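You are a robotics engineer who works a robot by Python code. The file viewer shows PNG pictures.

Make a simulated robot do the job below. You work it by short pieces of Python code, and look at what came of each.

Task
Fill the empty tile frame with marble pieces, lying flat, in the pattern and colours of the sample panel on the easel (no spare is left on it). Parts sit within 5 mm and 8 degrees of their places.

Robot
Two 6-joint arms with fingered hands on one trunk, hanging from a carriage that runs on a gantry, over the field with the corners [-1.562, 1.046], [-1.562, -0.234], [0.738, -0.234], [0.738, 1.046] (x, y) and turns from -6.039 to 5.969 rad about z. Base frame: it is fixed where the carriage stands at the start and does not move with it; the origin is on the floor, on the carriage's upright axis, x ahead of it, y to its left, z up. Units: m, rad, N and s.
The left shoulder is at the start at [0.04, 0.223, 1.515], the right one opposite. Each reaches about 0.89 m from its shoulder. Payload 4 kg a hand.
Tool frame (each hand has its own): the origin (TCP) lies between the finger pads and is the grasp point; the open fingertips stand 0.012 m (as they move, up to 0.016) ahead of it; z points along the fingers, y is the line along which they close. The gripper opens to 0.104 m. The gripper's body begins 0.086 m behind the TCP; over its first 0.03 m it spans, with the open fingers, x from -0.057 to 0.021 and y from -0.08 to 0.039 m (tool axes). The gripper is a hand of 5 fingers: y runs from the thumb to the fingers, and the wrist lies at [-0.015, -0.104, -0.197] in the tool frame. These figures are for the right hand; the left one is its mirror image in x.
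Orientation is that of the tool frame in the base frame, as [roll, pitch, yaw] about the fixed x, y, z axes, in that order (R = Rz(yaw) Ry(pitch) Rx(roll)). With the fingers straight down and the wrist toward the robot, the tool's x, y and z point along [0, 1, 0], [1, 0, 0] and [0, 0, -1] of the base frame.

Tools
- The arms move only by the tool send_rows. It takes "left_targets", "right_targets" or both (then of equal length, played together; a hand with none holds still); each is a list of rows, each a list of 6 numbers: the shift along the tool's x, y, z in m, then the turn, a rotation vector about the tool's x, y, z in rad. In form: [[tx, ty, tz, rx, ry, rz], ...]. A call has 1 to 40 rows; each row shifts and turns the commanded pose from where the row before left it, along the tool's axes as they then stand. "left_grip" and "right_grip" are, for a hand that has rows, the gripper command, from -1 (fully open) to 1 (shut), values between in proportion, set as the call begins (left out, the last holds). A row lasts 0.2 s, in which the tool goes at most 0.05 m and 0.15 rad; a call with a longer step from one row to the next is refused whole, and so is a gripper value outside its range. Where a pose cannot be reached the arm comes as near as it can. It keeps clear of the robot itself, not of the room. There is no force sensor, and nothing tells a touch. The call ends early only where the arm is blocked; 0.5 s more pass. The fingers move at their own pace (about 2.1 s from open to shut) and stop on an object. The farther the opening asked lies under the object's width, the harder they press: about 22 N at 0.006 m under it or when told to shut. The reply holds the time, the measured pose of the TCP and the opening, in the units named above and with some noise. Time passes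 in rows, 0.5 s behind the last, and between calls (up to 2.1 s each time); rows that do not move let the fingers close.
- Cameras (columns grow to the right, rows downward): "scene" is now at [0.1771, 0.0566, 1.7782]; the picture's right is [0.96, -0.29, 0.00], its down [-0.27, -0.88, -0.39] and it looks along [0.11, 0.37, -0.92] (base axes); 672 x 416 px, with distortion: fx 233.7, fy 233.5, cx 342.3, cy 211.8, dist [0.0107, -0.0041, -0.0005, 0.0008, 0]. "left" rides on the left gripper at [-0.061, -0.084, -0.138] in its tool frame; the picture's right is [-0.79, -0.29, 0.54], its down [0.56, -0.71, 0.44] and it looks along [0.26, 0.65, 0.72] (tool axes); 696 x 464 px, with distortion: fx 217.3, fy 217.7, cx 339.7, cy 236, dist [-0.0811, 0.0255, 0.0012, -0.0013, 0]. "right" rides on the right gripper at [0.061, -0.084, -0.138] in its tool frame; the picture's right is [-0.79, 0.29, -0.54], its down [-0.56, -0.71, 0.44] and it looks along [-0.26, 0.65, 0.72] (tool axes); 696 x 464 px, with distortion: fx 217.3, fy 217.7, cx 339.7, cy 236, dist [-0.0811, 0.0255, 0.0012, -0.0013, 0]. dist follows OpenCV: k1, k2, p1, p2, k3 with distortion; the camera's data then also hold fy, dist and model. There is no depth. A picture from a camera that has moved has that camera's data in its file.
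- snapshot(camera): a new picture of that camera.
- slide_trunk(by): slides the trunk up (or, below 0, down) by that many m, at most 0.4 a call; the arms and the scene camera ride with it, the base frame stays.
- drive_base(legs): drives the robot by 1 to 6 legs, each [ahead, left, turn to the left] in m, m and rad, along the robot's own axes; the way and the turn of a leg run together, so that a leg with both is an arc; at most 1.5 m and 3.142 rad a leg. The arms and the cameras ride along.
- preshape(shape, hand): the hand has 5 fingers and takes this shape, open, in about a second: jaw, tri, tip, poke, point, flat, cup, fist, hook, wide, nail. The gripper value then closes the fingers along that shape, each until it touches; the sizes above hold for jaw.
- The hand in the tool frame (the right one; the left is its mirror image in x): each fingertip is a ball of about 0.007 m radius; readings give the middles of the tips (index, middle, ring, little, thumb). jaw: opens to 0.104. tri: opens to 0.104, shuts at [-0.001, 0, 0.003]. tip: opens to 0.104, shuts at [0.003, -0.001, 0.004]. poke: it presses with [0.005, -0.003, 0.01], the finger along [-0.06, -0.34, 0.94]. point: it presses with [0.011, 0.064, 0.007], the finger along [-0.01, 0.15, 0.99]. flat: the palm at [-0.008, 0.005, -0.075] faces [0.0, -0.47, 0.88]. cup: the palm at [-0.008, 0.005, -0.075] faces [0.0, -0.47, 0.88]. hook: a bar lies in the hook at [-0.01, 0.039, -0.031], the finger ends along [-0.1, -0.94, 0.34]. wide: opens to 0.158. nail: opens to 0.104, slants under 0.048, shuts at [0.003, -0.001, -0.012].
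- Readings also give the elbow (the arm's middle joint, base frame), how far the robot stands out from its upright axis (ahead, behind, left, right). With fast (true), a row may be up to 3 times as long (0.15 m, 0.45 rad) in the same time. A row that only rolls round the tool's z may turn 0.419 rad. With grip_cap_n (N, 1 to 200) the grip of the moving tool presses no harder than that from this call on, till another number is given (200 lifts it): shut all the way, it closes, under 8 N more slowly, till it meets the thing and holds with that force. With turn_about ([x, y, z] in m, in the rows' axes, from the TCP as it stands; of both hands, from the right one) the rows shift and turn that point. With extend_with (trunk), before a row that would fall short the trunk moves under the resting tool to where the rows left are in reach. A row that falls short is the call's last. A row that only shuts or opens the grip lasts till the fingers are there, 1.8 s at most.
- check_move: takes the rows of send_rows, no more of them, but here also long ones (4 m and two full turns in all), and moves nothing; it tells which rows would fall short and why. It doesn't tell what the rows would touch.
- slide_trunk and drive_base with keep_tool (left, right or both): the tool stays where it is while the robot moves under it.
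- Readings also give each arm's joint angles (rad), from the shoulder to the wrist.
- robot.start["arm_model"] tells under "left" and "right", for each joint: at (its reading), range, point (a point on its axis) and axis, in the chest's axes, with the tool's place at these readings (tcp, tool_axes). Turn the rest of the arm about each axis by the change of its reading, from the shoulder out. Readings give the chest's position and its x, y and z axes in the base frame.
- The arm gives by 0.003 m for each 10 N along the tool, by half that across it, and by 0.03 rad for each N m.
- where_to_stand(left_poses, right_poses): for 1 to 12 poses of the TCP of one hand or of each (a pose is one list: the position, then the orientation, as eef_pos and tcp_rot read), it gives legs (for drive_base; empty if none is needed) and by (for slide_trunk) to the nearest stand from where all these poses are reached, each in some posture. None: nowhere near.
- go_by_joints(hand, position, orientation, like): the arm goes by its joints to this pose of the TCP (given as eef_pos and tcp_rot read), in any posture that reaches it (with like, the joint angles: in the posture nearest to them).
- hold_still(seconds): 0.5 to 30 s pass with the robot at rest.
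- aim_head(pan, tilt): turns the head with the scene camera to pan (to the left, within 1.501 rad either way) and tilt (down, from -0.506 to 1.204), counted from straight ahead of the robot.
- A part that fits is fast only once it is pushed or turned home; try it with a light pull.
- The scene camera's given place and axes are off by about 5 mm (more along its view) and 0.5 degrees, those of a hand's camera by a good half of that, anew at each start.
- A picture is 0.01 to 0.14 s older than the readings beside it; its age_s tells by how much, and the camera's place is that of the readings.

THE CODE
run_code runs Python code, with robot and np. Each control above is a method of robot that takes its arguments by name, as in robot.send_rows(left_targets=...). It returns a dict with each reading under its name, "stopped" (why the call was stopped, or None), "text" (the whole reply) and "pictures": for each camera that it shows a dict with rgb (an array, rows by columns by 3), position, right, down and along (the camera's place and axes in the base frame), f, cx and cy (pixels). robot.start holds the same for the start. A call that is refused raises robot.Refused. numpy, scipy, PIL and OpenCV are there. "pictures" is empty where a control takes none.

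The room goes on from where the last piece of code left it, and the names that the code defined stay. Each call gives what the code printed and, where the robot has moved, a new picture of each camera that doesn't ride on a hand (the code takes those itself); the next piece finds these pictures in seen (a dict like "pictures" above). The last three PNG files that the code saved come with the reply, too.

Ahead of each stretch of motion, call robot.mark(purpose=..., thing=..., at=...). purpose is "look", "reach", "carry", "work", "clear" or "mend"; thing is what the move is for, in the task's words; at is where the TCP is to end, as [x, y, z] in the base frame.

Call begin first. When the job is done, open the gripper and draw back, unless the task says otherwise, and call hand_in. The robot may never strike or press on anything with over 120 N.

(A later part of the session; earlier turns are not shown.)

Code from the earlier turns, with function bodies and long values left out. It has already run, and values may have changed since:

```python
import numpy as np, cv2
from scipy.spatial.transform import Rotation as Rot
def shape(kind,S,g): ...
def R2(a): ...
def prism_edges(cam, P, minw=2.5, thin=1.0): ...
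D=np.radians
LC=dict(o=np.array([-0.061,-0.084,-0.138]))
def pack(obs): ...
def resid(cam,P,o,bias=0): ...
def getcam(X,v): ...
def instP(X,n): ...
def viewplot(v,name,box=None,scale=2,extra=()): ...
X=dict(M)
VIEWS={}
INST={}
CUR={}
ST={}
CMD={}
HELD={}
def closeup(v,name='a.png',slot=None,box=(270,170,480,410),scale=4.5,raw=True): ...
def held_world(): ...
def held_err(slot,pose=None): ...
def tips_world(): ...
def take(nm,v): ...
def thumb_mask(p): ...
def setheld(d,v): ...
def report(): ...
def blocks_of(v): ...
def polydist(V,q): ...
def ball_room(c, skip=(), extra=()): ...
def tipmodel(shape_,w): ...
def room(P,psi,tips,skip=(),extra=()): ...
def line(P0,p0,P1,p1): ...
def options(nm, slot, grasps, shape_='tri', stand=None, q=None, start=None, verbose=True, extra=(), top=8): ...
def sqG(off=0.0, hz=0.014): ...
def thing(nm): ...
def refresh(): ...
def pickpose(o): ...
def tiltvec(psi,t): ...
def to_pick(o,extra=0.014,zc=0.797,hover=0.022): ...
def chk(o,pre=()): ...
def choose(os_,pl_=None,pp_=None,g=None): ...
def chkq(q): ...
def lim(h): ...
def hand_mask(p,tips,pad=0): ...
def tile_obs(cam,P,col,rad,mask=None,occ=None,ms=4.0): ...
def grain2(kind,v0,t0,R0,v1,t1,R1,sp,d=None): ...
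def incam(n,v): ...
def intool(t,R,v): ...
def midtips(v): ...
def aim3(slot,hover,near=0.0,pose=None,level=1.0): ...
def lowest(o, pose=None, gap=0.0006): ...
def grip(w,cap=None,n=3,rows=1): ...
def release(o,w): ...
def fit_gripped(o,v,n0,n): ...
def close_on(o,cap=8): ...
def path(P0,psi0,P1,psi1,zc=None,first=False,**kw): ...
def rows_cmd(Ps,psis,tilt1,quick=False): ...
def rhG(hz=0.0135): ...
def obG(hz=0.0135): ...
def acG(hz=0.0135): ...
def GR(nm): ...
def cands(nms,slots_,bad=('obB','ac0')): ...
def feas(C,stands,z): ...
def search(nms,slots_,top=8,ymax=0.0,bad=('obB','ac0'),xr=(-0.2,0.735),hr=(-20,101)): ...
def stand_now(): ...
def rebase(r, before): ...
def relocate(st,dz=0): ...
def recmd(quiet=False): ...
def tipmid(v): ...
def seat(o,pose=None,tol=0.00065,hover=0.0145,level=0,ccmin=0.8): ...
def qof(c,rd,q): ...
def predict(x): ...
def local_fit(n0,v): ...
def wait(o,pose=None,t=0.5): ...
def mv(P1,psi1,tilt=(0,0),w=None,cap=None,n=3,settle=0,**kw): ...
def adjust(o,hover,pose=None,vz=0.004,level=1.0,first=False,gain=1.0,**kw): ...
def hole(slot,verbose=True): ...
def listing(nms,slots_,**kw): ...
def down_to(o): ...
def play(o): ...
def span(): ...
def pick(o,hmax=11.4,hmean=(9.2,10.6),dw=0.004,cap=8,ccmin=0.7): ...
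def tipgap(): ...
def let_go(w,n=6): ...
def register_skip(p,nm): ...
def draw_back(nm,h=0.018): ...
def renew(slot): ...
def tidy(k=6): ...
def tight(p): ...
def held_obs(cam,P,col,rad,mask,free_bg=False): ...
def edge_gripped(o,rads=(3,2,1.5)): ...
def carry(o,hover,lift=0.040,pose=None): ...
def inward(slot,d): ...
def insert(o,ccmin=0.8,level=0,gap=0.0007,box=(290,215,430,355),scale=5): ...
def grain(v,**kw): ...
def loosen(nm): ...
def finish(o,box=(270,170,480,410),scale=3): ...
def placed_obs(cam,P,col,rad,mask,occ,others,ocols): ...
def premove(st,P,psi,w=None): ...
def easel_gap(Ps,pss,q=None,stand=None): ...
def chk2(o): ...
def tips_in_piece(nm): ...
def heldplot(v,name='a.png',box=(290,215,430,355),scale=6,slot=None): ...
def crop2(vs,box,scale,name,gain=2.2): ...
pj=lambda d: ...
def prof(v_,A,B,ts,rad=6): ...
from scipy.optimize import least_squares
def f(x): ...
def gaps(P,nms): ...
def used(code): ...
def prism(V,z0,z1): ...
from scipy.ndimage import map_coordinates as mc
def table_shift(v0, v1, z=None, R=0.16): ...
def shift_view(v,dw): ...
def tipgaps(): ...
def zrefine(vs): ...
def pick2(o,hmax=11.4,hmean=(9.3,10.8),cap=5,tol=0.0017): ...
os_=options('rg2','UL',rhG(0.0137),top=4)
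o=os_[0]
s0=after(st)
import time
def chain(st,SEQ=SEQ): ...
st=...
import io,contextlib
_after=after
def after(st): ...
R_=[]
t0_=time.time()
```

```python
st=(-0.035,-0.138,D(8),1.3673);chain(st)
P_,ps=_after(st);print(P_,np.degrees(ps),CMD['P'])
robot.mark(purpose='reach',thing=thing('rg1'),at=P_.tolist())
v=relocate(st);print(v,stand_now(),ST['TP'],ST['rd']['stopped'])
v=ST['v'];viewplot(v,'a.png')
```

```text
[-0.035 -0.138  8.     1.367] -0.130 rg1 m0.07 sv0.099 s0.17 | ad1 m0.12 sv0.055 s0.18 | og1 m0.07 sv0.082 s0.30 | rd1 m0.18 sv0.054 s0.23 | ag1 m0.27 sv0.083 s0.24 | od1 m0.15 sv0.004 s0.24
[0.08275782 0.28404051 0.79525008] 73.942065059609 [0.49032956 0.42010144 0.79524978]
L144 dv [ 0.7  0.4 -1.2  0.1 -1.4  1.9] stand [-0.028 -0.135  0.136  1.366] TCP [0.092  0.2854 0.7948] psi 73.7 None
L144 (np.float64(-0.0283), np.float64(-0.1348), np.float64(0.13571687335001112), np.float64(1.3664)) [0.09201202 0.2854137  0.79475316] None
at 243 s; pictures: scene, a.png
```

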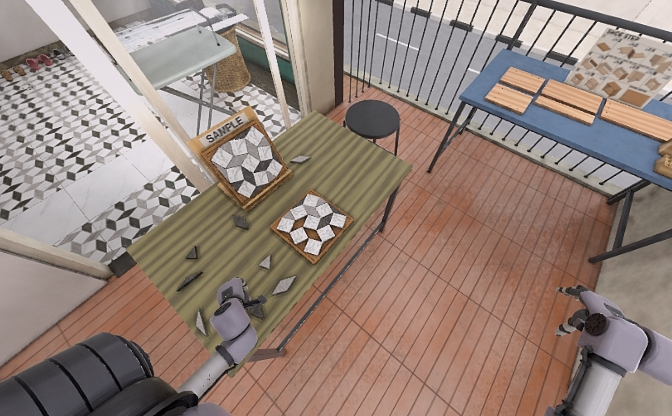

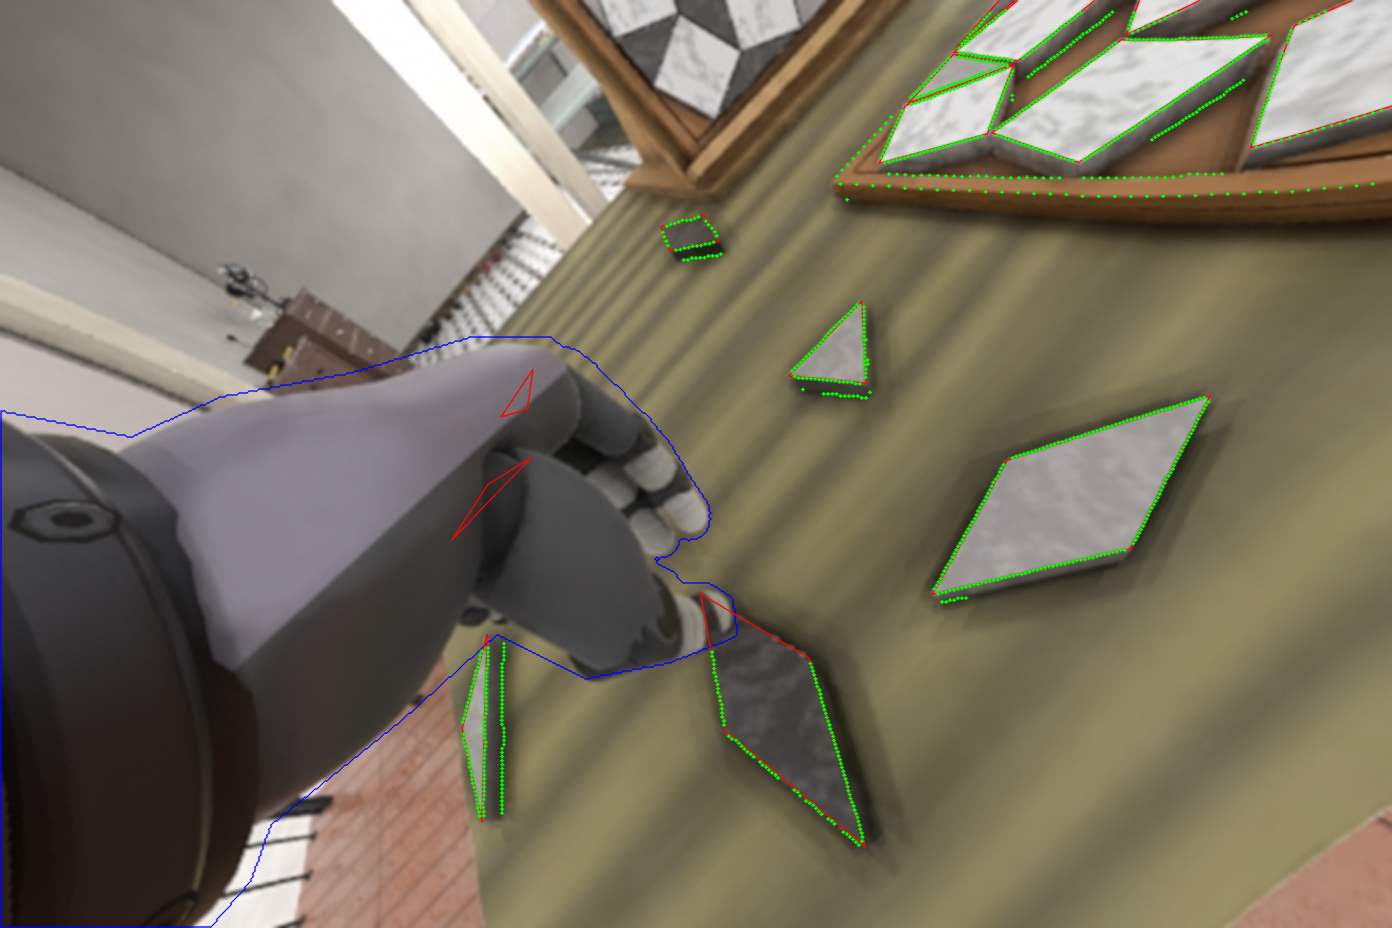

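```python
def rhG(hz=0.0138):
    G=[];w=X['S']*np.sin(np.pi/4)-X['g']
    for a,sg in ((67.5,-1),(112.5,1),(-112.5,-1),(-67.5,1)):
        ga=D(a);G.append(('rh%d'%a,ga,R2(ga)@[0,sg*0.0038-0.0005],w,hz))
    return G
def insert(o,ccmin=0.8,level=0,gap=0.0004,box=(280,205,440,365),scale=5):
    pose=o['pose'];e=held_err(o['slot'],pose)
    for k in range(3):
        t,R,a=held_world();h=t[2]-X['th']-X['zf'];pl_=play(o);print(' play %.2f'%(pl_*1000))
        if pl_>0.0005 and np.abs(e[:2]).max()<0.0016 and h<0.0175: break
        v,e,cc=adjust(o,0.0142,pose,level=level,gain=0.75);assert cc>ccmin
    assert play(o)>0.0004
    hv=lowest(o,pose,gap=gap);v,e,cc=adjust(o,hv,pose,first=True,level=0,gain=0.65)
    print(' play %.2f'%(play(o)*1000),'tip gaps',tipgaps());closeup(v,'b.png',slot=o['slot'],box=box,scale=scale);assert cc>ccmin
os_=options('rg1','UL',rhG(),top=3);o=choose(os_,68,57)
assert chk2(o)
v,ok=to_pick(o);o['vh']=v;print(ok);tips_in_piece(o['nm'])
closeup(v,'a.png',box=(250,150,500,410),scale=3.3)
```

```text
0 rg1 UL rh67 pick 57 place 68 travel 3.3 margin 0.06 sv 0.099 step 0.17 ['52.2', 'ag1', '0'] ['-7.0', 'H', '9.6']
1 rg1 UL rh-67 pick -78 place 113 travel 16.5 margin 0.23 sv 0.071 step 0.29 ['50.2', 'ag1', '0'] ['-7.0', 'B', '9.6']
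2 rg1 UL rh-112 pick -123 place 68 travel 18.7 margin 0.04 sv 0.074 step 0.31 ['52.8', 'ag1', '0'] ['-7.0', 'H', '9.6']
easel gap (np.float64(0.142), 12)
6 every row is in reach
L145 t 244.3 res 0.15 n1253 dv [ 1.4  0.8  0.1  0.9  0.6 -2.2] true-cmd [-0.09  1.36 -0.79] -0.35deg tilt [-1.   2.2]
 piece vs map mm [-0.02  0.67] deg -0.17 points 78 res 0.13
True
tips in piece frame mm (index, middle, thumb) [[25.0, 27.9, 31.5], [8.2, 35.1, 31.5], [-10.1, -32.6, 31.1]]
at 244 s; pictures: scene, a.png
```

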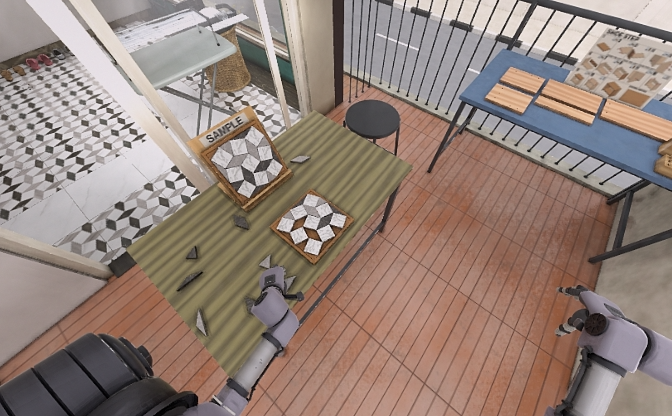

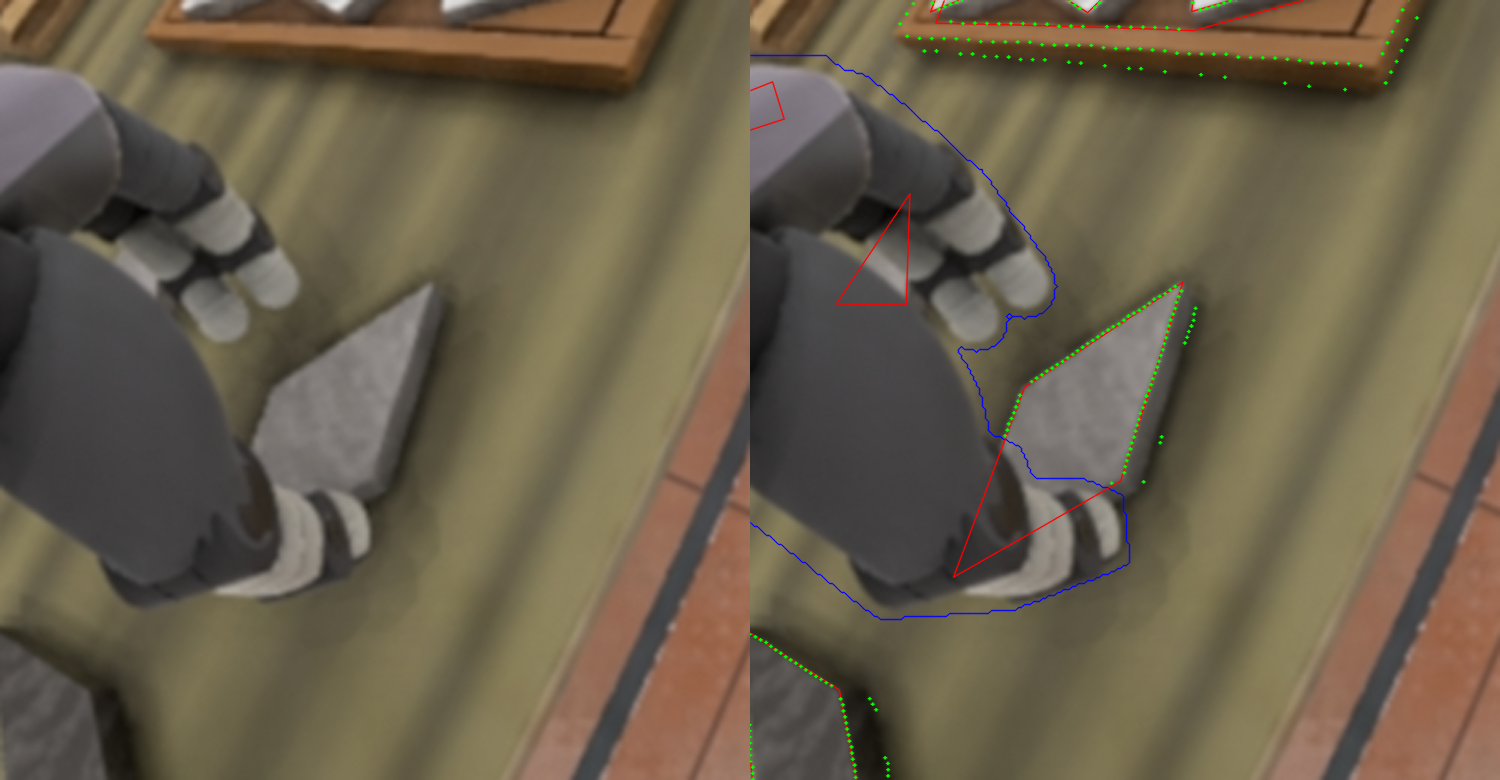

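```python
def table_shift(v0,v1,z=None,R=0.16):
    z=X['zt'] if z is None else z;c0,c1=getcam(X,v0),getcam(X,v1);TPs=ST['TP']
    g=np.arange(-R,R,0.0012);G=np.stack(np.meshgrid(g,g),-1).reshape(-1,2)+TPs[:2];P=np.c_[G,np.full(len(G),z)]
    ok=(np.linalg.norm(G-TPs[:2],axis=1)>0.06)&(G[:,1]>0.2)&(G[:,1]<0.72)&(G[:,0]>-0.095)&(G[:,0]<0.28)&(((P-c0.o)@c0.R.T)[:,2]>0.06)
    for nm,n in CUR.items():
        if n and INST[n][2]=='zt': ok&=np.linalg.norm(G-[X[n+'x'],X[n+'y']],axis=1)>0.075
    P=P[ok];u0=c0.proj(P);ok=(u0[:,0]>15)&(u0[:,0]<680)&(u0[:,1]>15)&(u0[:,1]<450);P,u0=P[ok],u0[ok]
    M=cv2.dilate((VIEWS[v0]['mask']|VIEWS[v1]['mask']).astype(np.uint8),np.ones((15,15),np.uint8));ok=M[u0[:,1].astype(int),u0[:,0].astype(int)]==0;P,u0=P[ok],u0[ok]
    if len(P)<2000: return np.zeros(6)
    bp=lambda v:(lambda I:cv2.GaussianBlur(I,(0,0),1.2)-cv2.GaussianBlur(I,(0,0),6))(np.log(VIEWS[v]['f32'].mean(2)+3).astype(np.float32))
    I0,I1=bp(v0),bp(v1);a=mc(I0,[u0[:,1],u0[:,0]],order=1)
    def f(x):
        Q=(P-TPs-x[:3])@Rot.from_rotvec(x[3:]).as_matrix()+TPs;u=c1.proj(Q);return np.r_[(mc(I1,[u[:,1],u[:,0]],order=1,mode='nearest')-a)/0.006/5,x[:3]/0.002,x[3:]/0.003]
    r=least_squares(f,np.zeros(6),x_scale=[1e-3]*6,jac=lambda x:np.stack([(f(x+e)-f(x-e))/2e-4 for e in np.eye(6)*1e-4],1),loss='soft_l1')
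    sd=np.sqrt(np.diag(np.linalg.inv(r.jac.T@r.jac)));print(v0,v1,'n',len(P),'corr mm/mrad',np.round(r.x*1000,2),'sd',np.round(sd[:3]*1000,2),'rms %.4f'%(np.std(r.fun[:-6])*5*0.006));return r.x
def tips_held(o):
    n=o['n'];T_=tips_world()[[0,1,4]];print('tips in piece frame',np.round(np.c_[(T_[:,:2]-[X[n+'x'],X[n+'y']])@R2(X[n+'a']),T_[:,2]-X['zt']]*1000,1).tolist())
pick(o,hmax=11.4,hmean=(9.4,10.9),dw=0.0058,cap=8,ccmin=-1)
edge_gripped(o);tips_held(o);closeup(o['vg'],'a.png',box=(280,205,440,365),scale=5)
```

```text
L146 t 245.6 res 0.17 n1192 dv [-1.1 -0.   0.3  1.2 -0.8 -5.8] true-cmd [-0.53 -0.12 -0.67] -0.43deg tilt [-0.6  1.6]
 at grasp: error in tool axes mm [-0.24 -1.23 -0.14] tips over base [10.4 10.4 10.1]
L147 t 247.4 res 0.15 n1107 dv [-0.7  0.3  0.1  0.7 -0.9 -0.9] true-cmd [-0.62 -0.04 -1.03] -0.11deg tilt [-0.8  0.8]
 w 0.0376 tips [[-0.0088, 0.0252, 0.0038], [0.0109, 0.0243, 0.0042], [-0.0002, -0.0257, 0.0031]] over base [10.2  9.8 10. ]
 moved by grip (grain) mm [-1.05 -1.55] deg 0.30 corr 0.73 n1589 sd [0.11 0.18 8.35]
 span less nominal -3.9
 moved by grip (edges) mm [-1.54 -1.05] deg 0.09 res 0.14 n74 sd [0.21 0.16 5.26]
tips in piece frame [[22.7, 18.5, 10.2], [4.2, 25.2, 9.8], [-4.7, -25.3, 10.0]]
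at 247 s; pictures: scene, a.png
```

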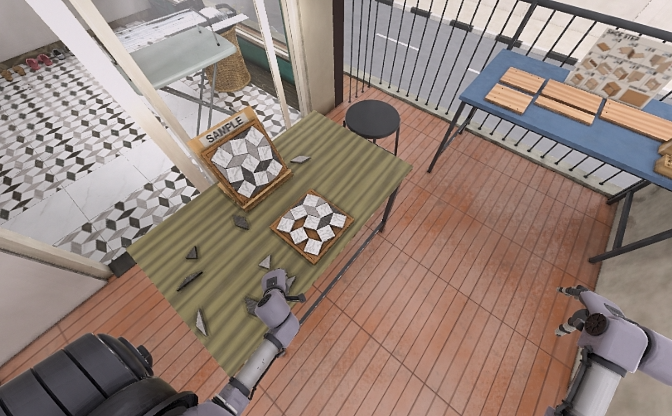

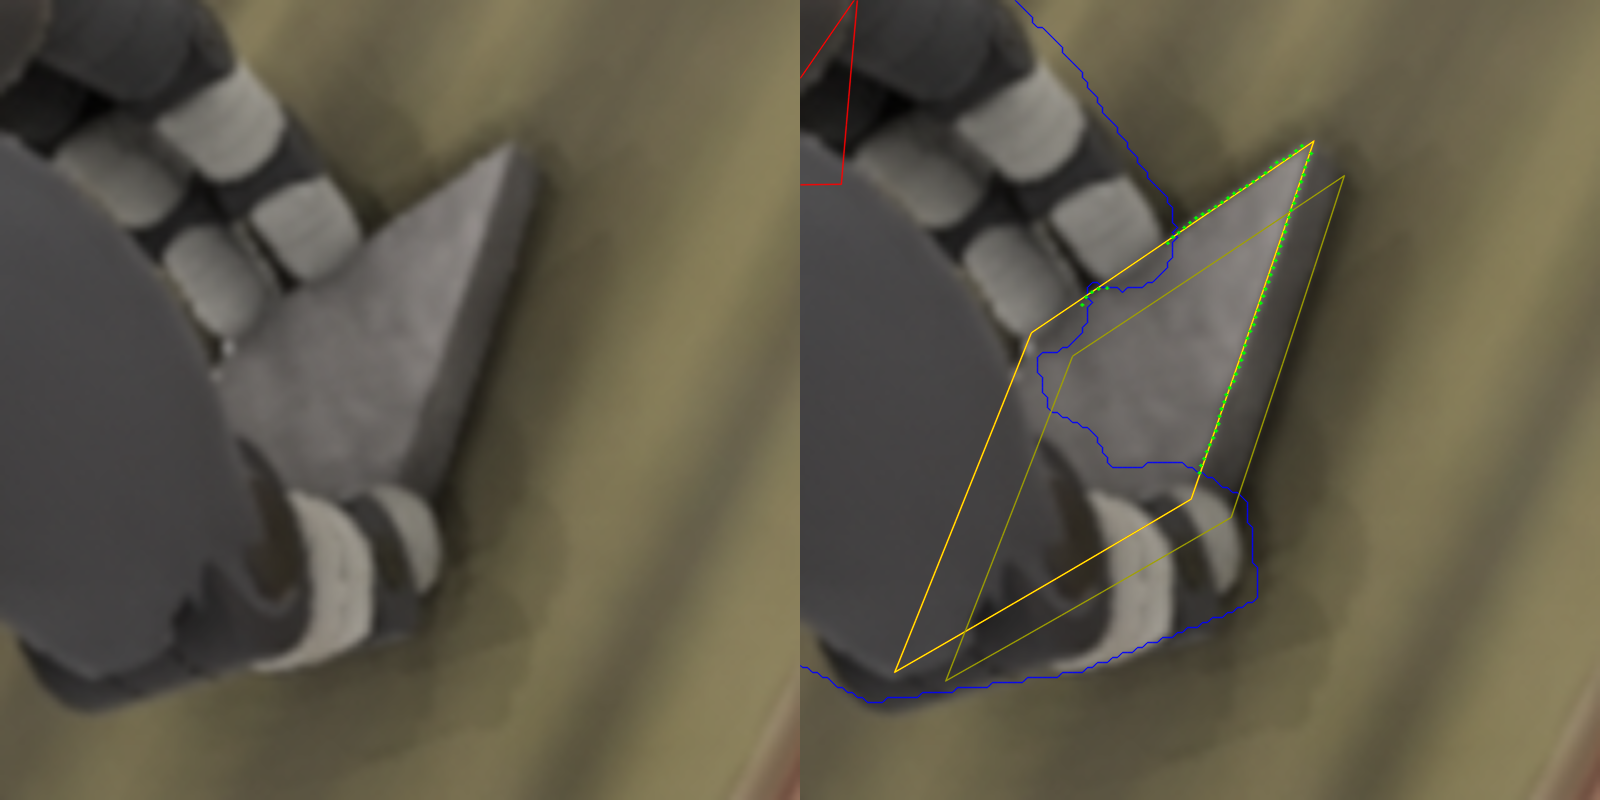

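```python
o['pose']=hole(o['slot'])[0]
v,e,cc=carry(o,0.0155,pose=o['pose']);print(play(o),cc)
closeup(v,'a.png',slot=o['slot'],box=(280,205,440,365),scale=5)
assert cc>0.85 and np.abs(e[:2]).max()<0.003 and abs(e[2])<0.04
insert(o)
```

```text
UL ['H', 'B', 'E', 'A'] offset mm [-0.32  0.64] deg -0.27 play 1.63 mm
L148 t 250.1 res 0.20 n1225 dv [-0.7  0.7  0.3  0.1  1.6  0.5] true-cmd [ 1.74 -1.49 -0.24] -0.24deg tilt [-0.1 -0.3]
 grain: tips moved [0. 0. 0.] rest mm [-0.03 -0.1  -0.17] deg [-0.75 -0.55  0.2 ] corr 0.96 n1552 sd [0.1 0.2 0.3 9.7 8.6 5.2]
 +edges: rest mm [-0.03 -0.1  -0.17] deg [-0.75 -0.54  0.19] res 0.22 n63 sd [0.1 0.2 0.3 9.1 8.  5.1]
 held vs UL dx,dy mm [ 2.44 -1.66] deg 0.06 bottom corners over floor [16.7 15.9 15.7 16.5]
-0.0007148476346186673 0.9639711564958351
 held vs UL dx,dy mm [ 2.44 -1.66] deg 0.06 bottom corners over floor [16.7 15.9 15.7 16.5]
 play -0.71
L149 t 250.8 res 0.21 n1230 dv [-0.3  0.7  0.1  1.1  0.7  0.6] true-cmd [ 1.49 -1.65 -0.57] -0.21deg tilt [2.1 0.5]
 grain: tips moved [0. 0. 0.] rest mm [-0.02 -0.11 -0.17] deg [-0.64 -0.6   0.18] corr 0.96 n1549 sd [ 0.1  0.2  0.3 10.   9.   5.4]
 +edges: rest mm [-0.01 -0.13 -0.14] deg [-0.61 -0.71  0.15] res 0.28 n67 sd [0.1 0.2 0.3 9.2 8.4 5.3]
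 held vs UL dx,dy mm [ 0.43 -0.58] deg -0.01 bottom corners over floor [14.7 13.7 13.1 14.1]
 play 1.00
L150 t 252.0 res 0.22 n1214 dv [ 0.1  0.4 -0.5 -0.3  1.8  0. ] true-cmd [ 1.3  -0.57 -0.95] -0.27deg tilt [0.9 1.3]
 grain: tips moved [0. 0. 0.] rest mm [-0.01 -0.09 -0.17] deg [-0.66 -0.51  0.27] corr 0.96 n1548 sd [0.1 0.2 0.3 9.7 8.8 5.4]
 +edges: rest mm [ 0.01 -0.13 -0.13] deg [-0.61 -0.66  0.23] res 0.16 n66 sd [0.1 0.2 0.3 8.8 8.2 5.3]
 held vs UL dx,dy mm [-0.04  0.9 ] deg 0.03 bottom corners over floor [9.9 8.9 8.4 9.4]
 play 0.83 tip gaps [array([0.61, 0.19, 0.31]), array([0.67, 0.24, 0.26])]
at 252 s; pictures: scene, a.png, b.png
```

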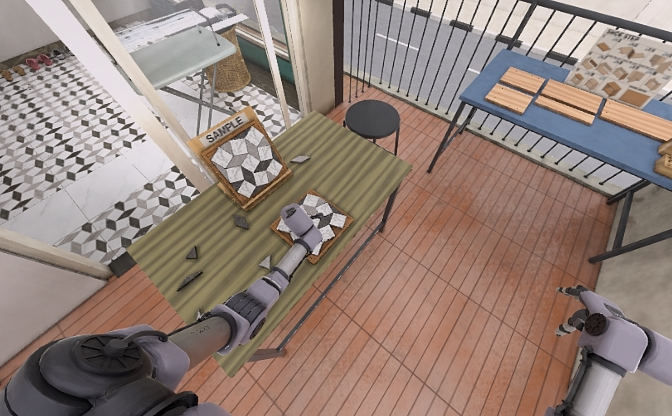

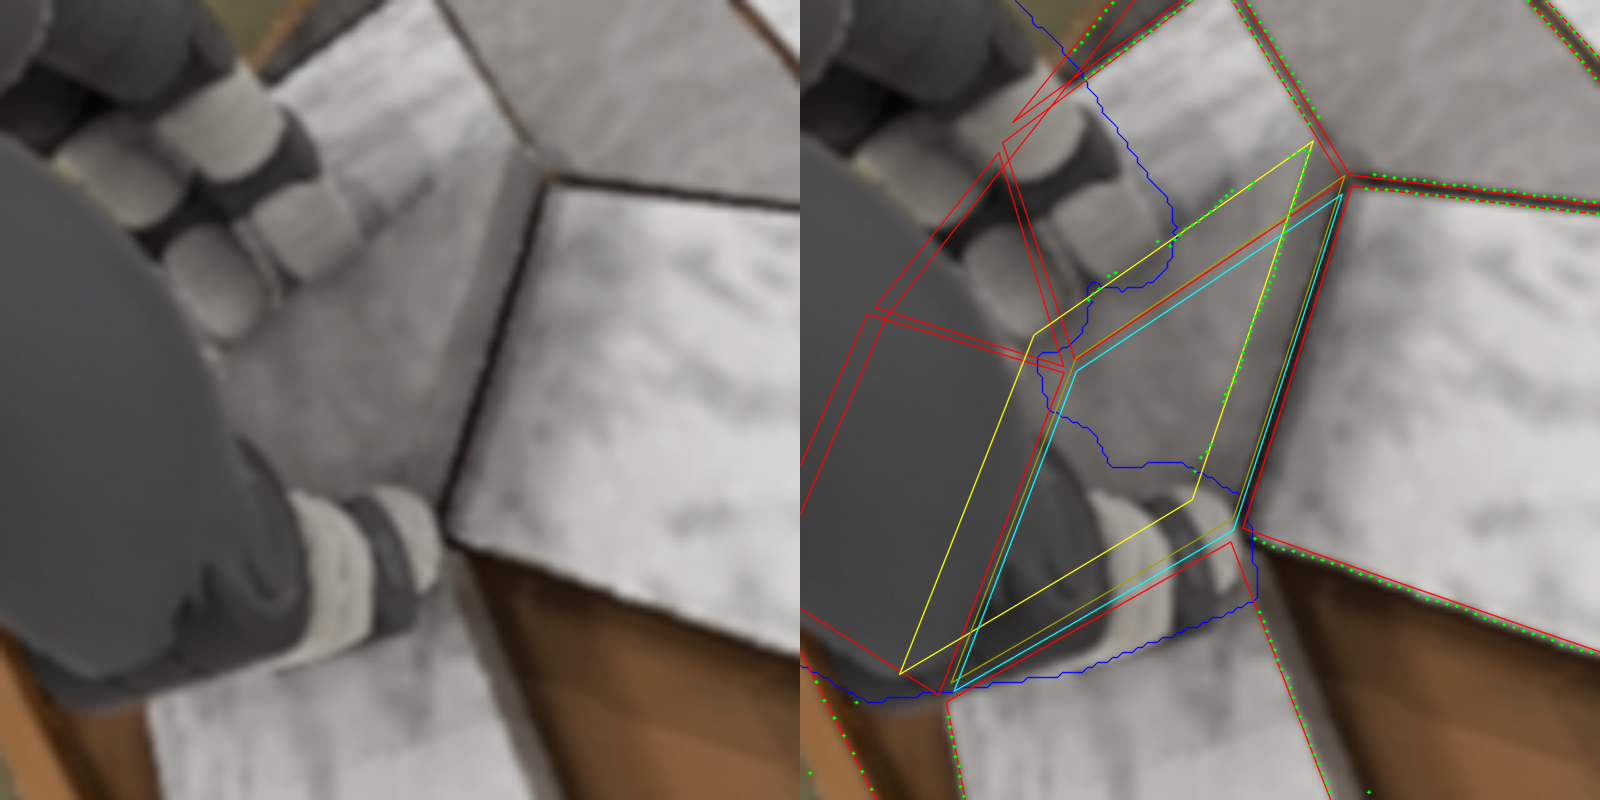

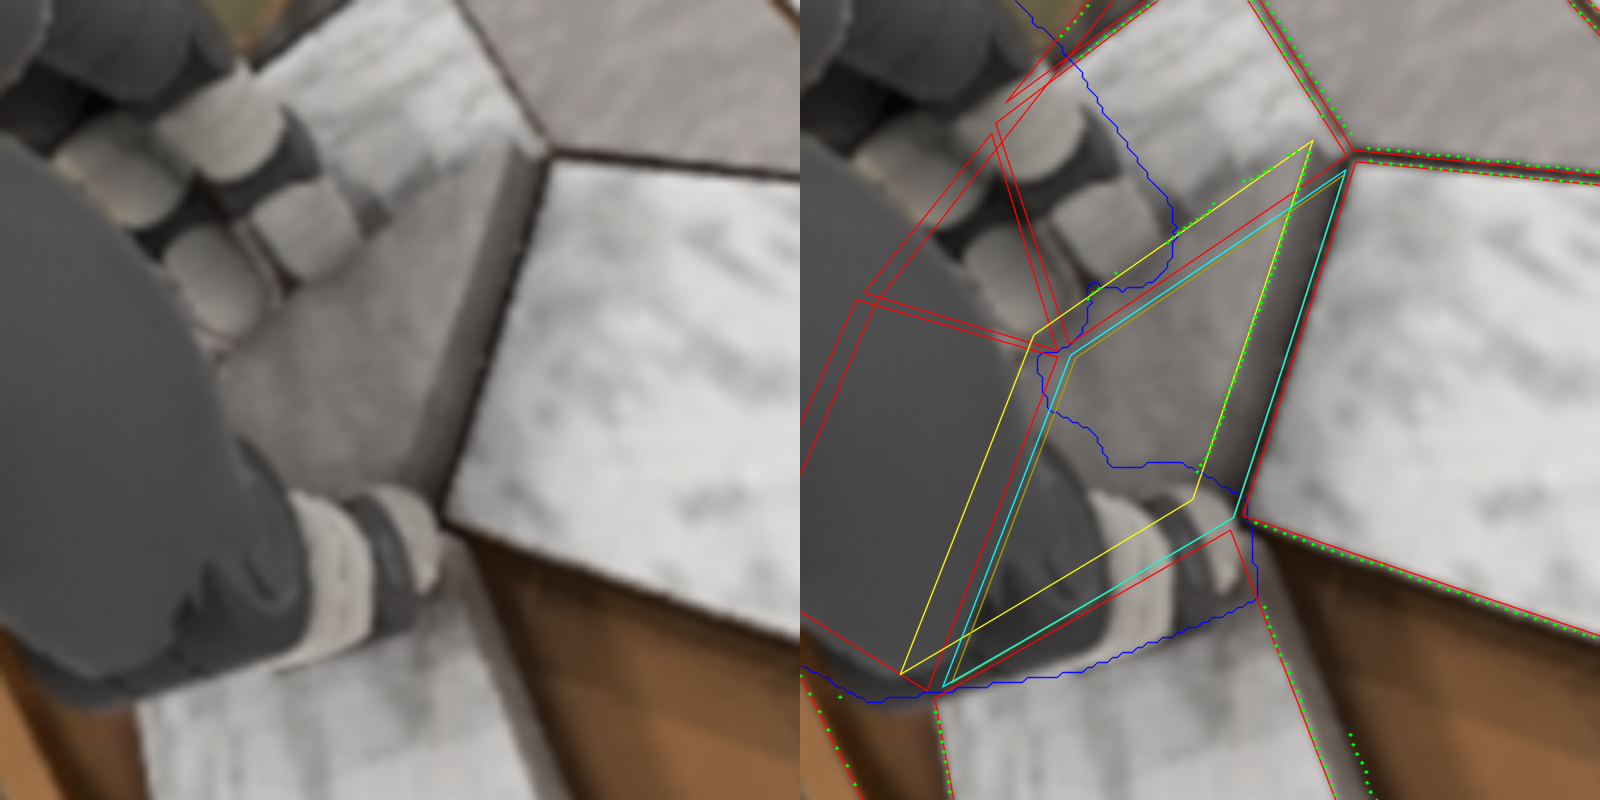

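```python
release(o,0.0455);closeup(ST['v'],'b.png',slot=o['slot'],box=(280,205,440,365),scale=5)
```

```text
L151 t 253.2 res 0.24 n1286 dv [-0.   0.5 -0.6 -0.6  1.4  0.2] true-cmd [ 1.35 -0.65 -0.91] -0.25deg tilt [1.5 0.8]
 moved on release mm [ 1.09 -1.3 ] deg -2.08 corr 0.78 n1573
 free fit: height mm -1.56 (1.15) tilt deg [-7.1  2.5] [1.4 1.1] corr 0.78
at 253 s; pictures: scene, b.png
```

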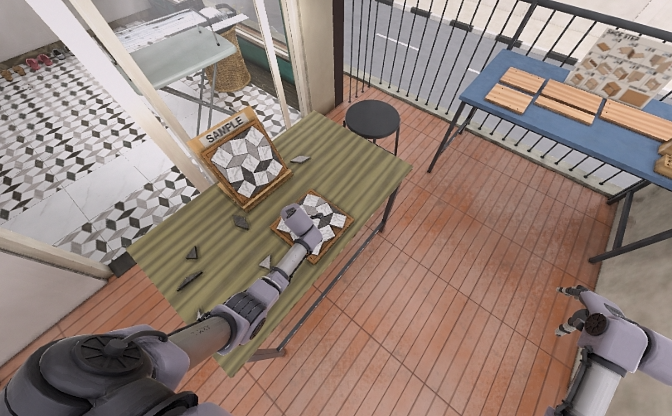

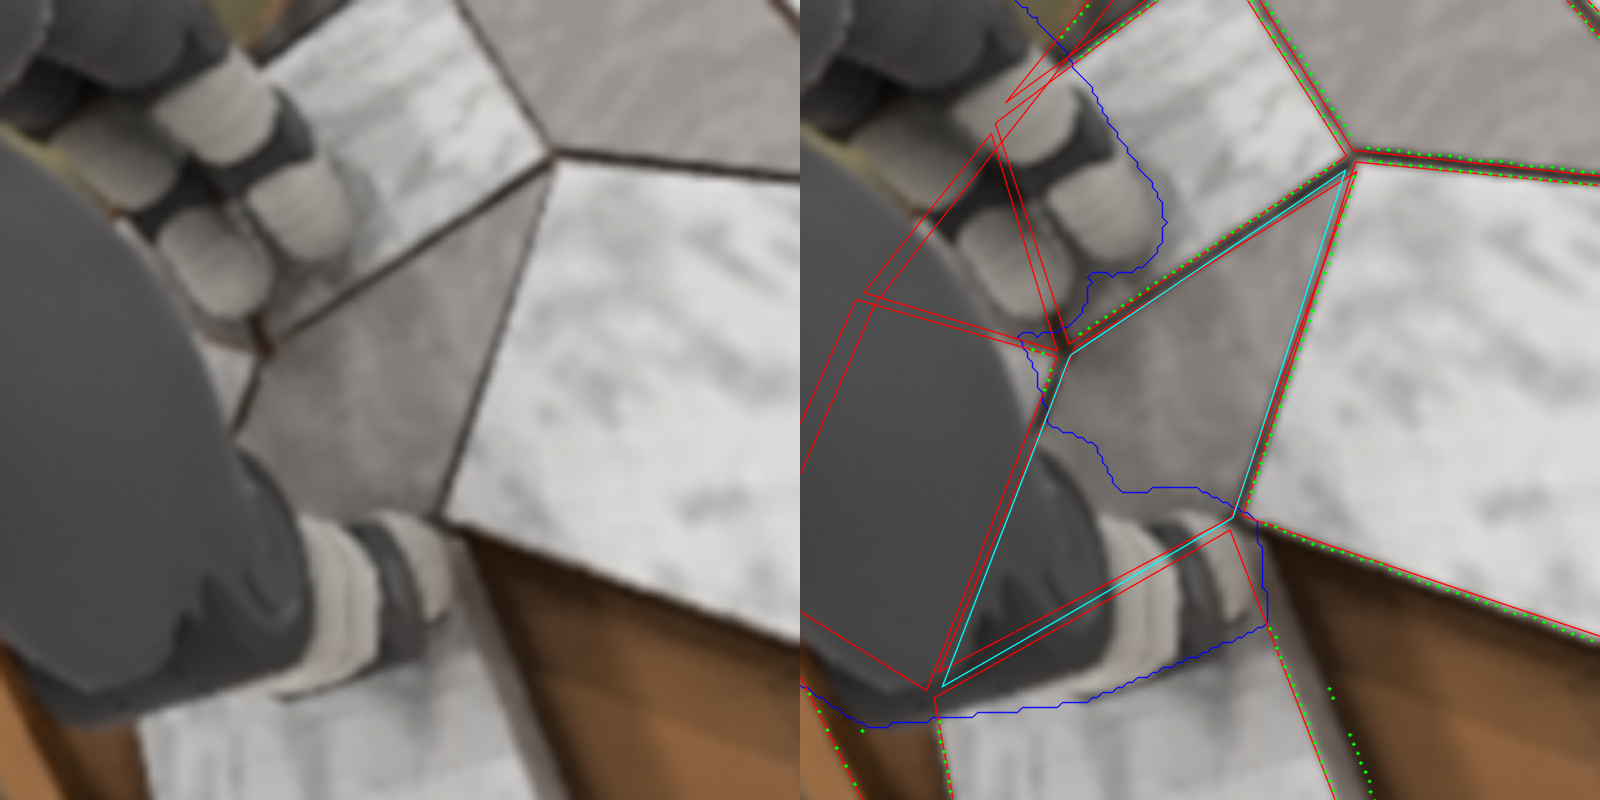

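```python
finish(o,box=(270,190,450,380),scale=4.4)
recmd()
os_=options('ad1','aL',acG(0.0138),top=3);o=choose(os_,124,164);print(chk2(o))
```

```text
L152 t 254.2 res 0.22 n1412 dv [-0.3 -0.1 -0.6  0.7  1.6  0.8] true-cmd [ 1.02 -1.09 -1.15] -0.22deg tilt [2.9 0.7]
 since release mm [-0.23 -0.33] deg 1.03 corr 0.71 n1690
s11 A dx,dy mm [0.33 0.28] deg -0.16
s02 B dx,dy mm [-0.56  0.62] deg -0.28
s00 C dx,dy mm [ 0.34 -0.42] deg -0.37
s10 D dx,dy mm [-0.69 -0.23] deg -0.55
s21 G dx,dy mm [0.27 0.61] deg -0.16
s01 E dx,dy mm [-0.61  0.58] deg -0.40
s12 H dx,dy mm [0.32 0.3 ] deg -0.07
s20 F dx,dy mm [ 0.2  -0.51] deg -0.27
LR rd3 dx,dy mm [-1.75 -0.62] deg -1.66
aT ag2 dx,dy mm [-0.47 -0.49] deg -0.95
s22 I dx,dy mm [-0.17 -0.07] deg -0.09
oR od3 dx,dy mm [ 0.75 -0.45] deg -1.53
UR rg3 dx,dy mm [0.06 0.88] deg -0.69
aR ag3 dx,dy mm [1.13 0.55] deg 0.40
oT od2 dx,dy mm [0.21 0.09] deg -0.84
UL rg1 dx,dy mm [0.61 0.25] deg -0.77
 command frame shifted [ 0.1 -0.1 -0.1  0.3 -0.5 -0.1]
0 ad1 aL ac1 pick 164 place 124 travel 7.8 margin 0.12 sv 0.059 step 0.16 ['63.0', 'od1', '0'] ['-7.0', 'E', '9.0']
easel gap (np.float64(0.069), 12)
13 every row is in reach
True
at 254 s; pictures: scene, a.png
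```

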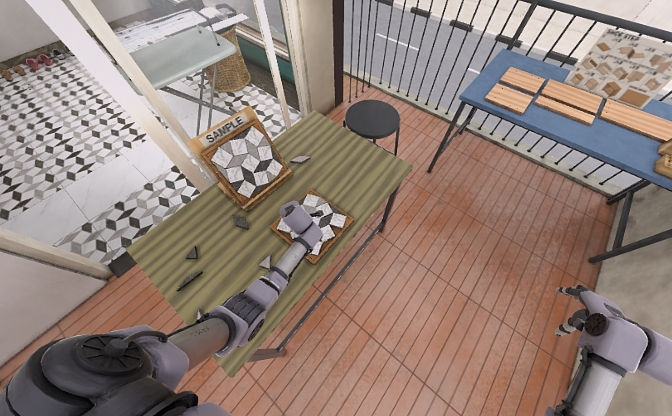

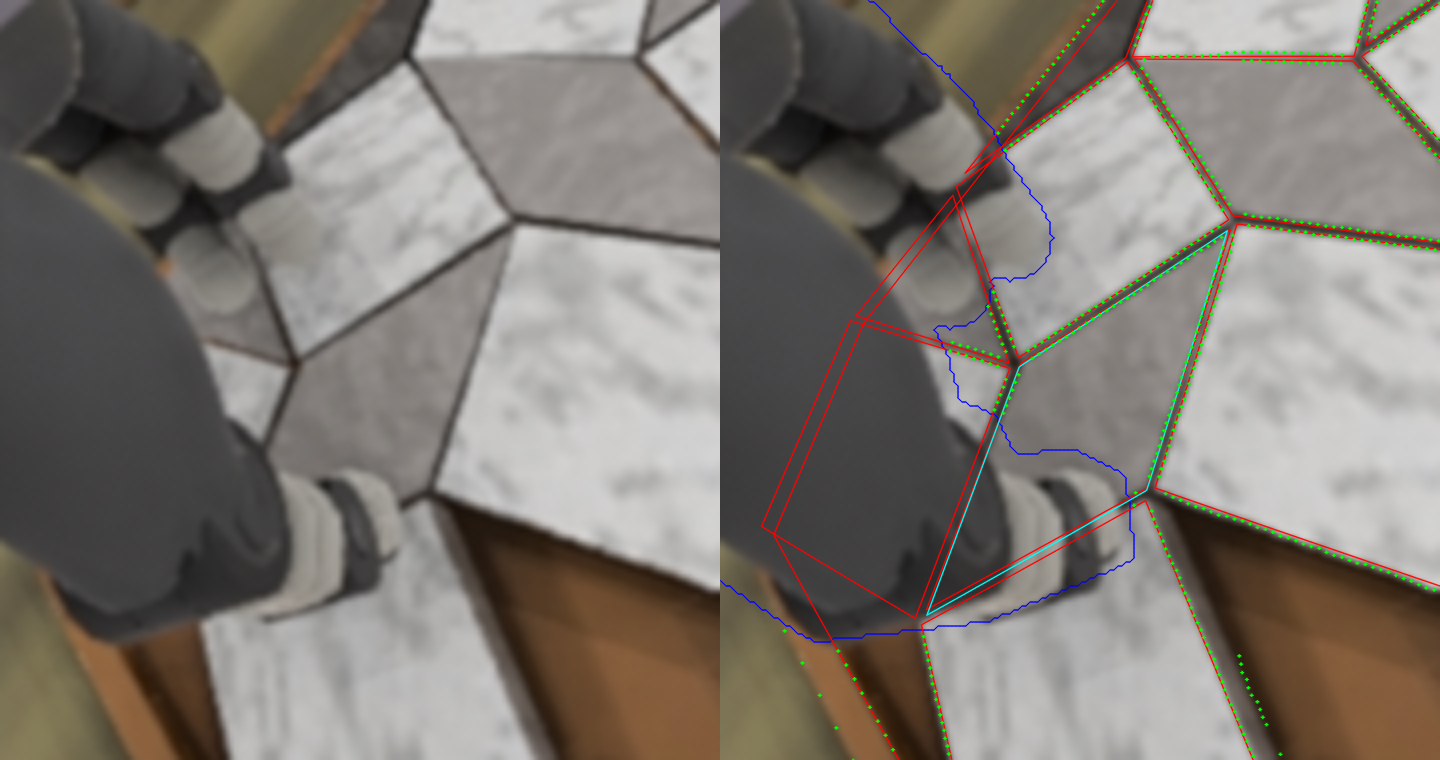

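```python
v,ok=to_pick(o);o['vh']=v;print(ok);tips_in_piece(o['nm'])
closeup(v,'a.png',box=(250,150,500,410),scale=3.3)
```

```text
L153 t 258.0 res 0.20 n41 dv [ 0.5 -1.   0.6 -0.7 -0.2  1.1] true-cmd [1.99 0.61 0.97] -0.36deg tilt [-1.7 -2.8]
 piece vs map mm [-0.49  0.02] deg -0.37 points 33 res 0.17
True
tips in piece frame mm (index, middle, thumb) [[-10.7, 30.2, 33.8], [-25.6, 19.5, 32.6], [14.9, -24.3, 33.3]]
at 258 s; pictures: scene, a.png
```

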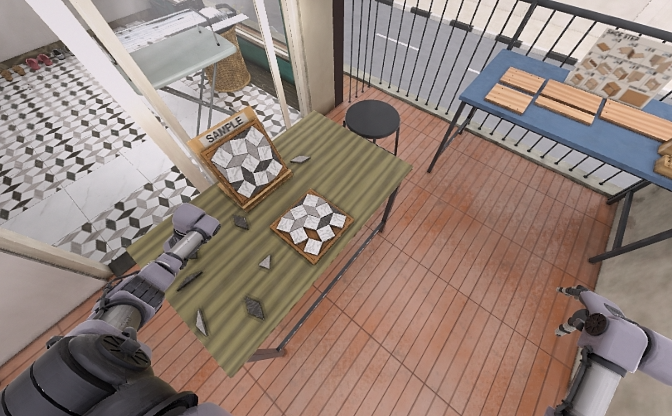

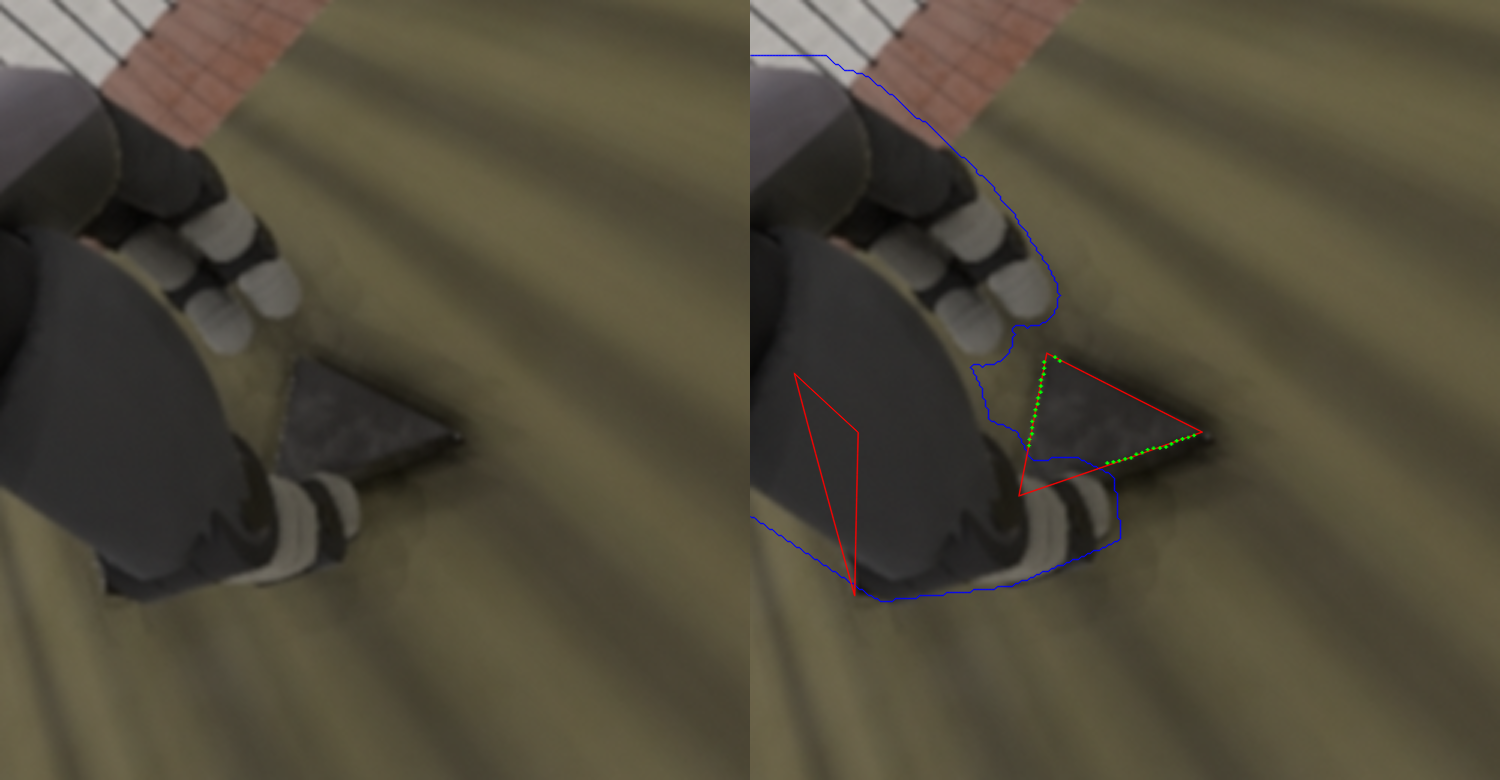

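```python
pick2(o,hmax=11.5,hmean=(9.2,10.9),cap=5);tips_held(o)
```

```text
L154 t 259.3 res 0.25 n43 dv [ 0.1 -0.6 -0.2 -0.6 -0.2 -0.4] true-cmd [ 1.82 -0.12 -0.64] -0.07deg tilt [-2.5 -3.9]
 at grasp: error in tool axes mm [0.72 0.1  1.27] tips over base [9.9 8.7 9.4]
L153 L154 n 23244 corr mm/mrad [ 0.17  0.34  0.66  1.53  1.69 -8.93] sd [0.09 0.06 0.07] rms 0.0056
 tips over table [10.2  9.1  9.7]
L155 t 261.0 res 0.19 n19 dv [-0.3 -0.1  0.4 -0.3  0.3 -0.3] true-cmd [ 1.27  0.37 -0.1 ] -0.03deg tilt [-3.1 -3.6]
 w 0.0275 tips [[-0.0069, 0.0217, 0.0039], [0.0104, 0.0186, 0.0044], [0.0005, -0.0228, 0.0024]] over base [ 9.6  9.1 10.2]
 moved by grip (grain) mm [-0.22  0.74] deg 2.58 corr 0.73 n892 sd [ 0.13  0.12 11.16]
L153 L155 n 26414 corr mm/mrad [ 0.39 -0.09 -0.07  0.43  1.83 -2.38] sd [0.09 0.05 0.06] rms 0.0057
L154 L155 n 24639 corr mm/mrad [ 0.35 -0.45 -0.41 -0.94  0.12  6.28] sd [0.1  0.05 0.07] rms 0.0031
 tips over table [ 9.4  8.9 10.1]
 span less nominal -3.1
 moved by grip (edges) mm [-0.14  1.51] deg 1.60 res 0.20 n36 sd [0.15 0.25 9.98]
tips in piece frame [[-10.7, 22.9, 9.4], [-23.7, 11.0, 8.9], [7.0, -18.6, 10.1]]
at 261 s; pictures: scene, a.png
```

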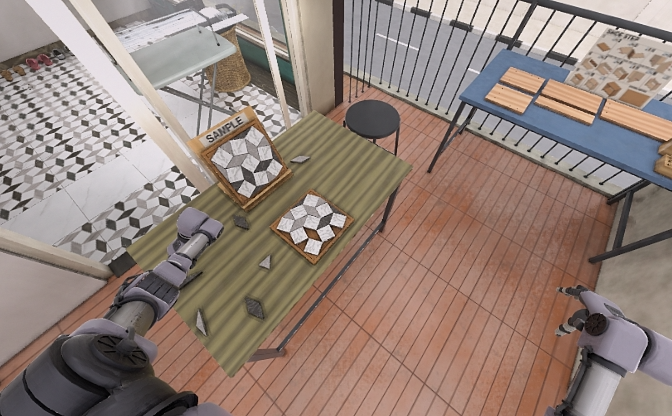

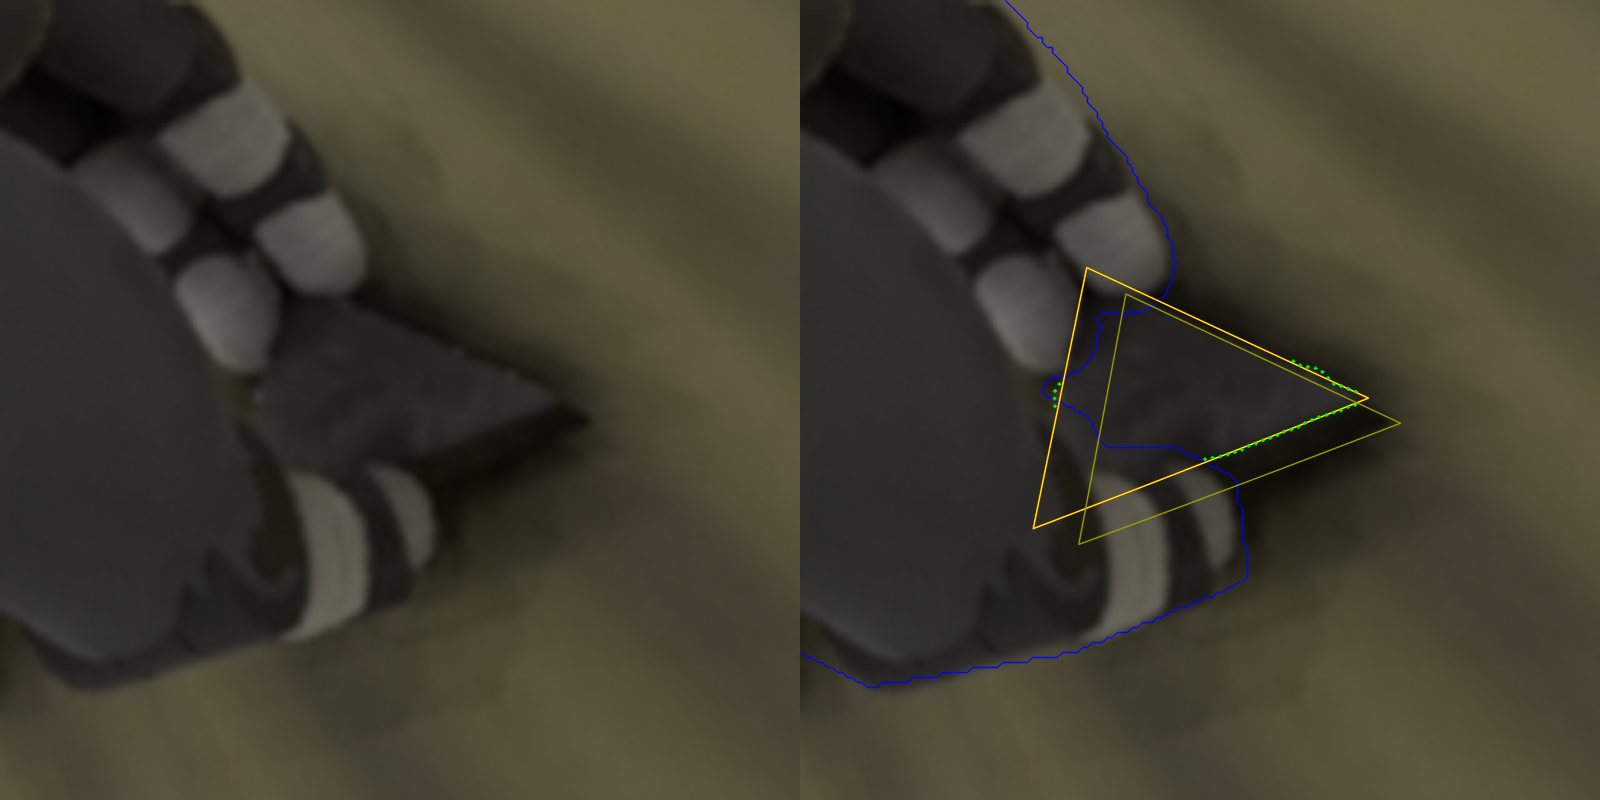

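```python
def tipdist(v,kind,H):
    # distance of the three tips from the held piece's outline
    cam=getcam(X,v);t=np.array(VIEWS[v]['rd']['left_fingertips'])[[0,1,4]];tc=(t-LC['o'])@LC['R'].T if 'o' in LC else None
    q=(tc-H['t'])@H['R'];V=shape(kind,X['S'],X['g']);out=[]
    for p_ in q:
        ds=[]
        for k in range(len(V)):
            a,b=V[k],V[(k+1)%len(V)];s=np.clip((p_[:2]-a)@(b-a)/((b-a)@(b-a)),0,1);ds.append(np.linalg.norm(p_[:2]-a-s*(b-a)))
        out.append(min(ds))
    return np.array(out)
print(LC.keys())
for v_ in VIEWS:
    H=VIEWS[v_].get('held')
    if H and H.get('kind') in('ac','ob','rh') and H['ref'][0]==v_:
        try: print(v_,H['name'],np.round(tipdist(v_,H['kind'],H)*1000,1))
        except Exception as e: print(e);break
```

```text
dict_keys(['o', 'R'])
L88 ag2 [5.2 7.5 2.2]
L108 od3 [8.  8.8 3. ]
L118 rg3 [6.8 8.  3.5]
L127 ag3 [5.8 8.3 2.9]
L136 od2 [7.9 8.1 4.8]
L147 rg1 [8.3 7.5 2.3]
L155 ad1 [4.1 9.3 4.4]
at 261 s; pictures: none, as the robot has not moved
```

```python
def contact_fit(o,target,edges=None,sc=0.0004):
    v,n=o['vg'],o['n'];cam=getcam(X,v);m=tight(VIEWS[v]);nm=[n+a for a in 'xya'];kind,col=INST[n][:2];x0=np.array([X[a] for a in nm])
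    obs=[e for e in held_obs(cam,instP(X,n),col,1.5,m) if edges is None or e['typ'] in edges or (e['i'],e['j']) in edges];print([(e['i'],e['j'],e['typ']) for e in obs]);ob=pack(obs)
    def f(x):
        for a,val in zip(nm,x0+x[:3]): X[a]=val
        t,R=incam(n,v);d=tipdist(v,kind,dict(t=t,R=R))
        r=resid(cam,instP(X,n),ob,X['Lbias']);return np.r_[r*ob['w']/0.6,(d-target-x[3])/sc,x[:3]/[0.002,0.002,0.04],x[3]/0.001]
    r=least_squares(f,np.zeros(4),x_scale=[1e-3,1e-3,.02,1e-3],jac=lambda x:np.stack([(f(x+e)-f(x-e))/2e-5 for e in np.eye(4)*1e-5],1));f(r.x)
    print(' shift mm',np.round(r.x[:2]*1000,2),'deg %.2f'%np.degrees(r.x[2]),'contact res',np.round(r.fun[-7:-4]*sc*1000,2))
    CUR[o['nm']]=n;take(o['nm'],v);VIEWS[v]['held']=dict(HELD);VIEWS[v]['hobs']=ob
print(prism_edges(getcam(X,o['vg']),instP(X,o['n'])))
contact_fit(o,np.array([5.5,7.9,2.55])/1000,edges=('i',(1,2)));tips_held(o)
closeup(o['vg'],'b.png',box=(280,205,440,365),scale=5)
```

```text
[(0, 1, 's'), (1, 2, 's'), (2, 0, 'i'), (5, 3, 'b')]
[(1, 2, 's'), (2, 0, 'i')]
 shift mm [ 0.05 -1.29] deg 1.43 contact res [-0.2  -0.34  0.63]
tips in piece frame [[-9.3, 24.2, 9.4], [-22.5, 12.6, 8.9], [7.3, -17.8, 10.1]]
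at 261 s; pictures: b.png
```

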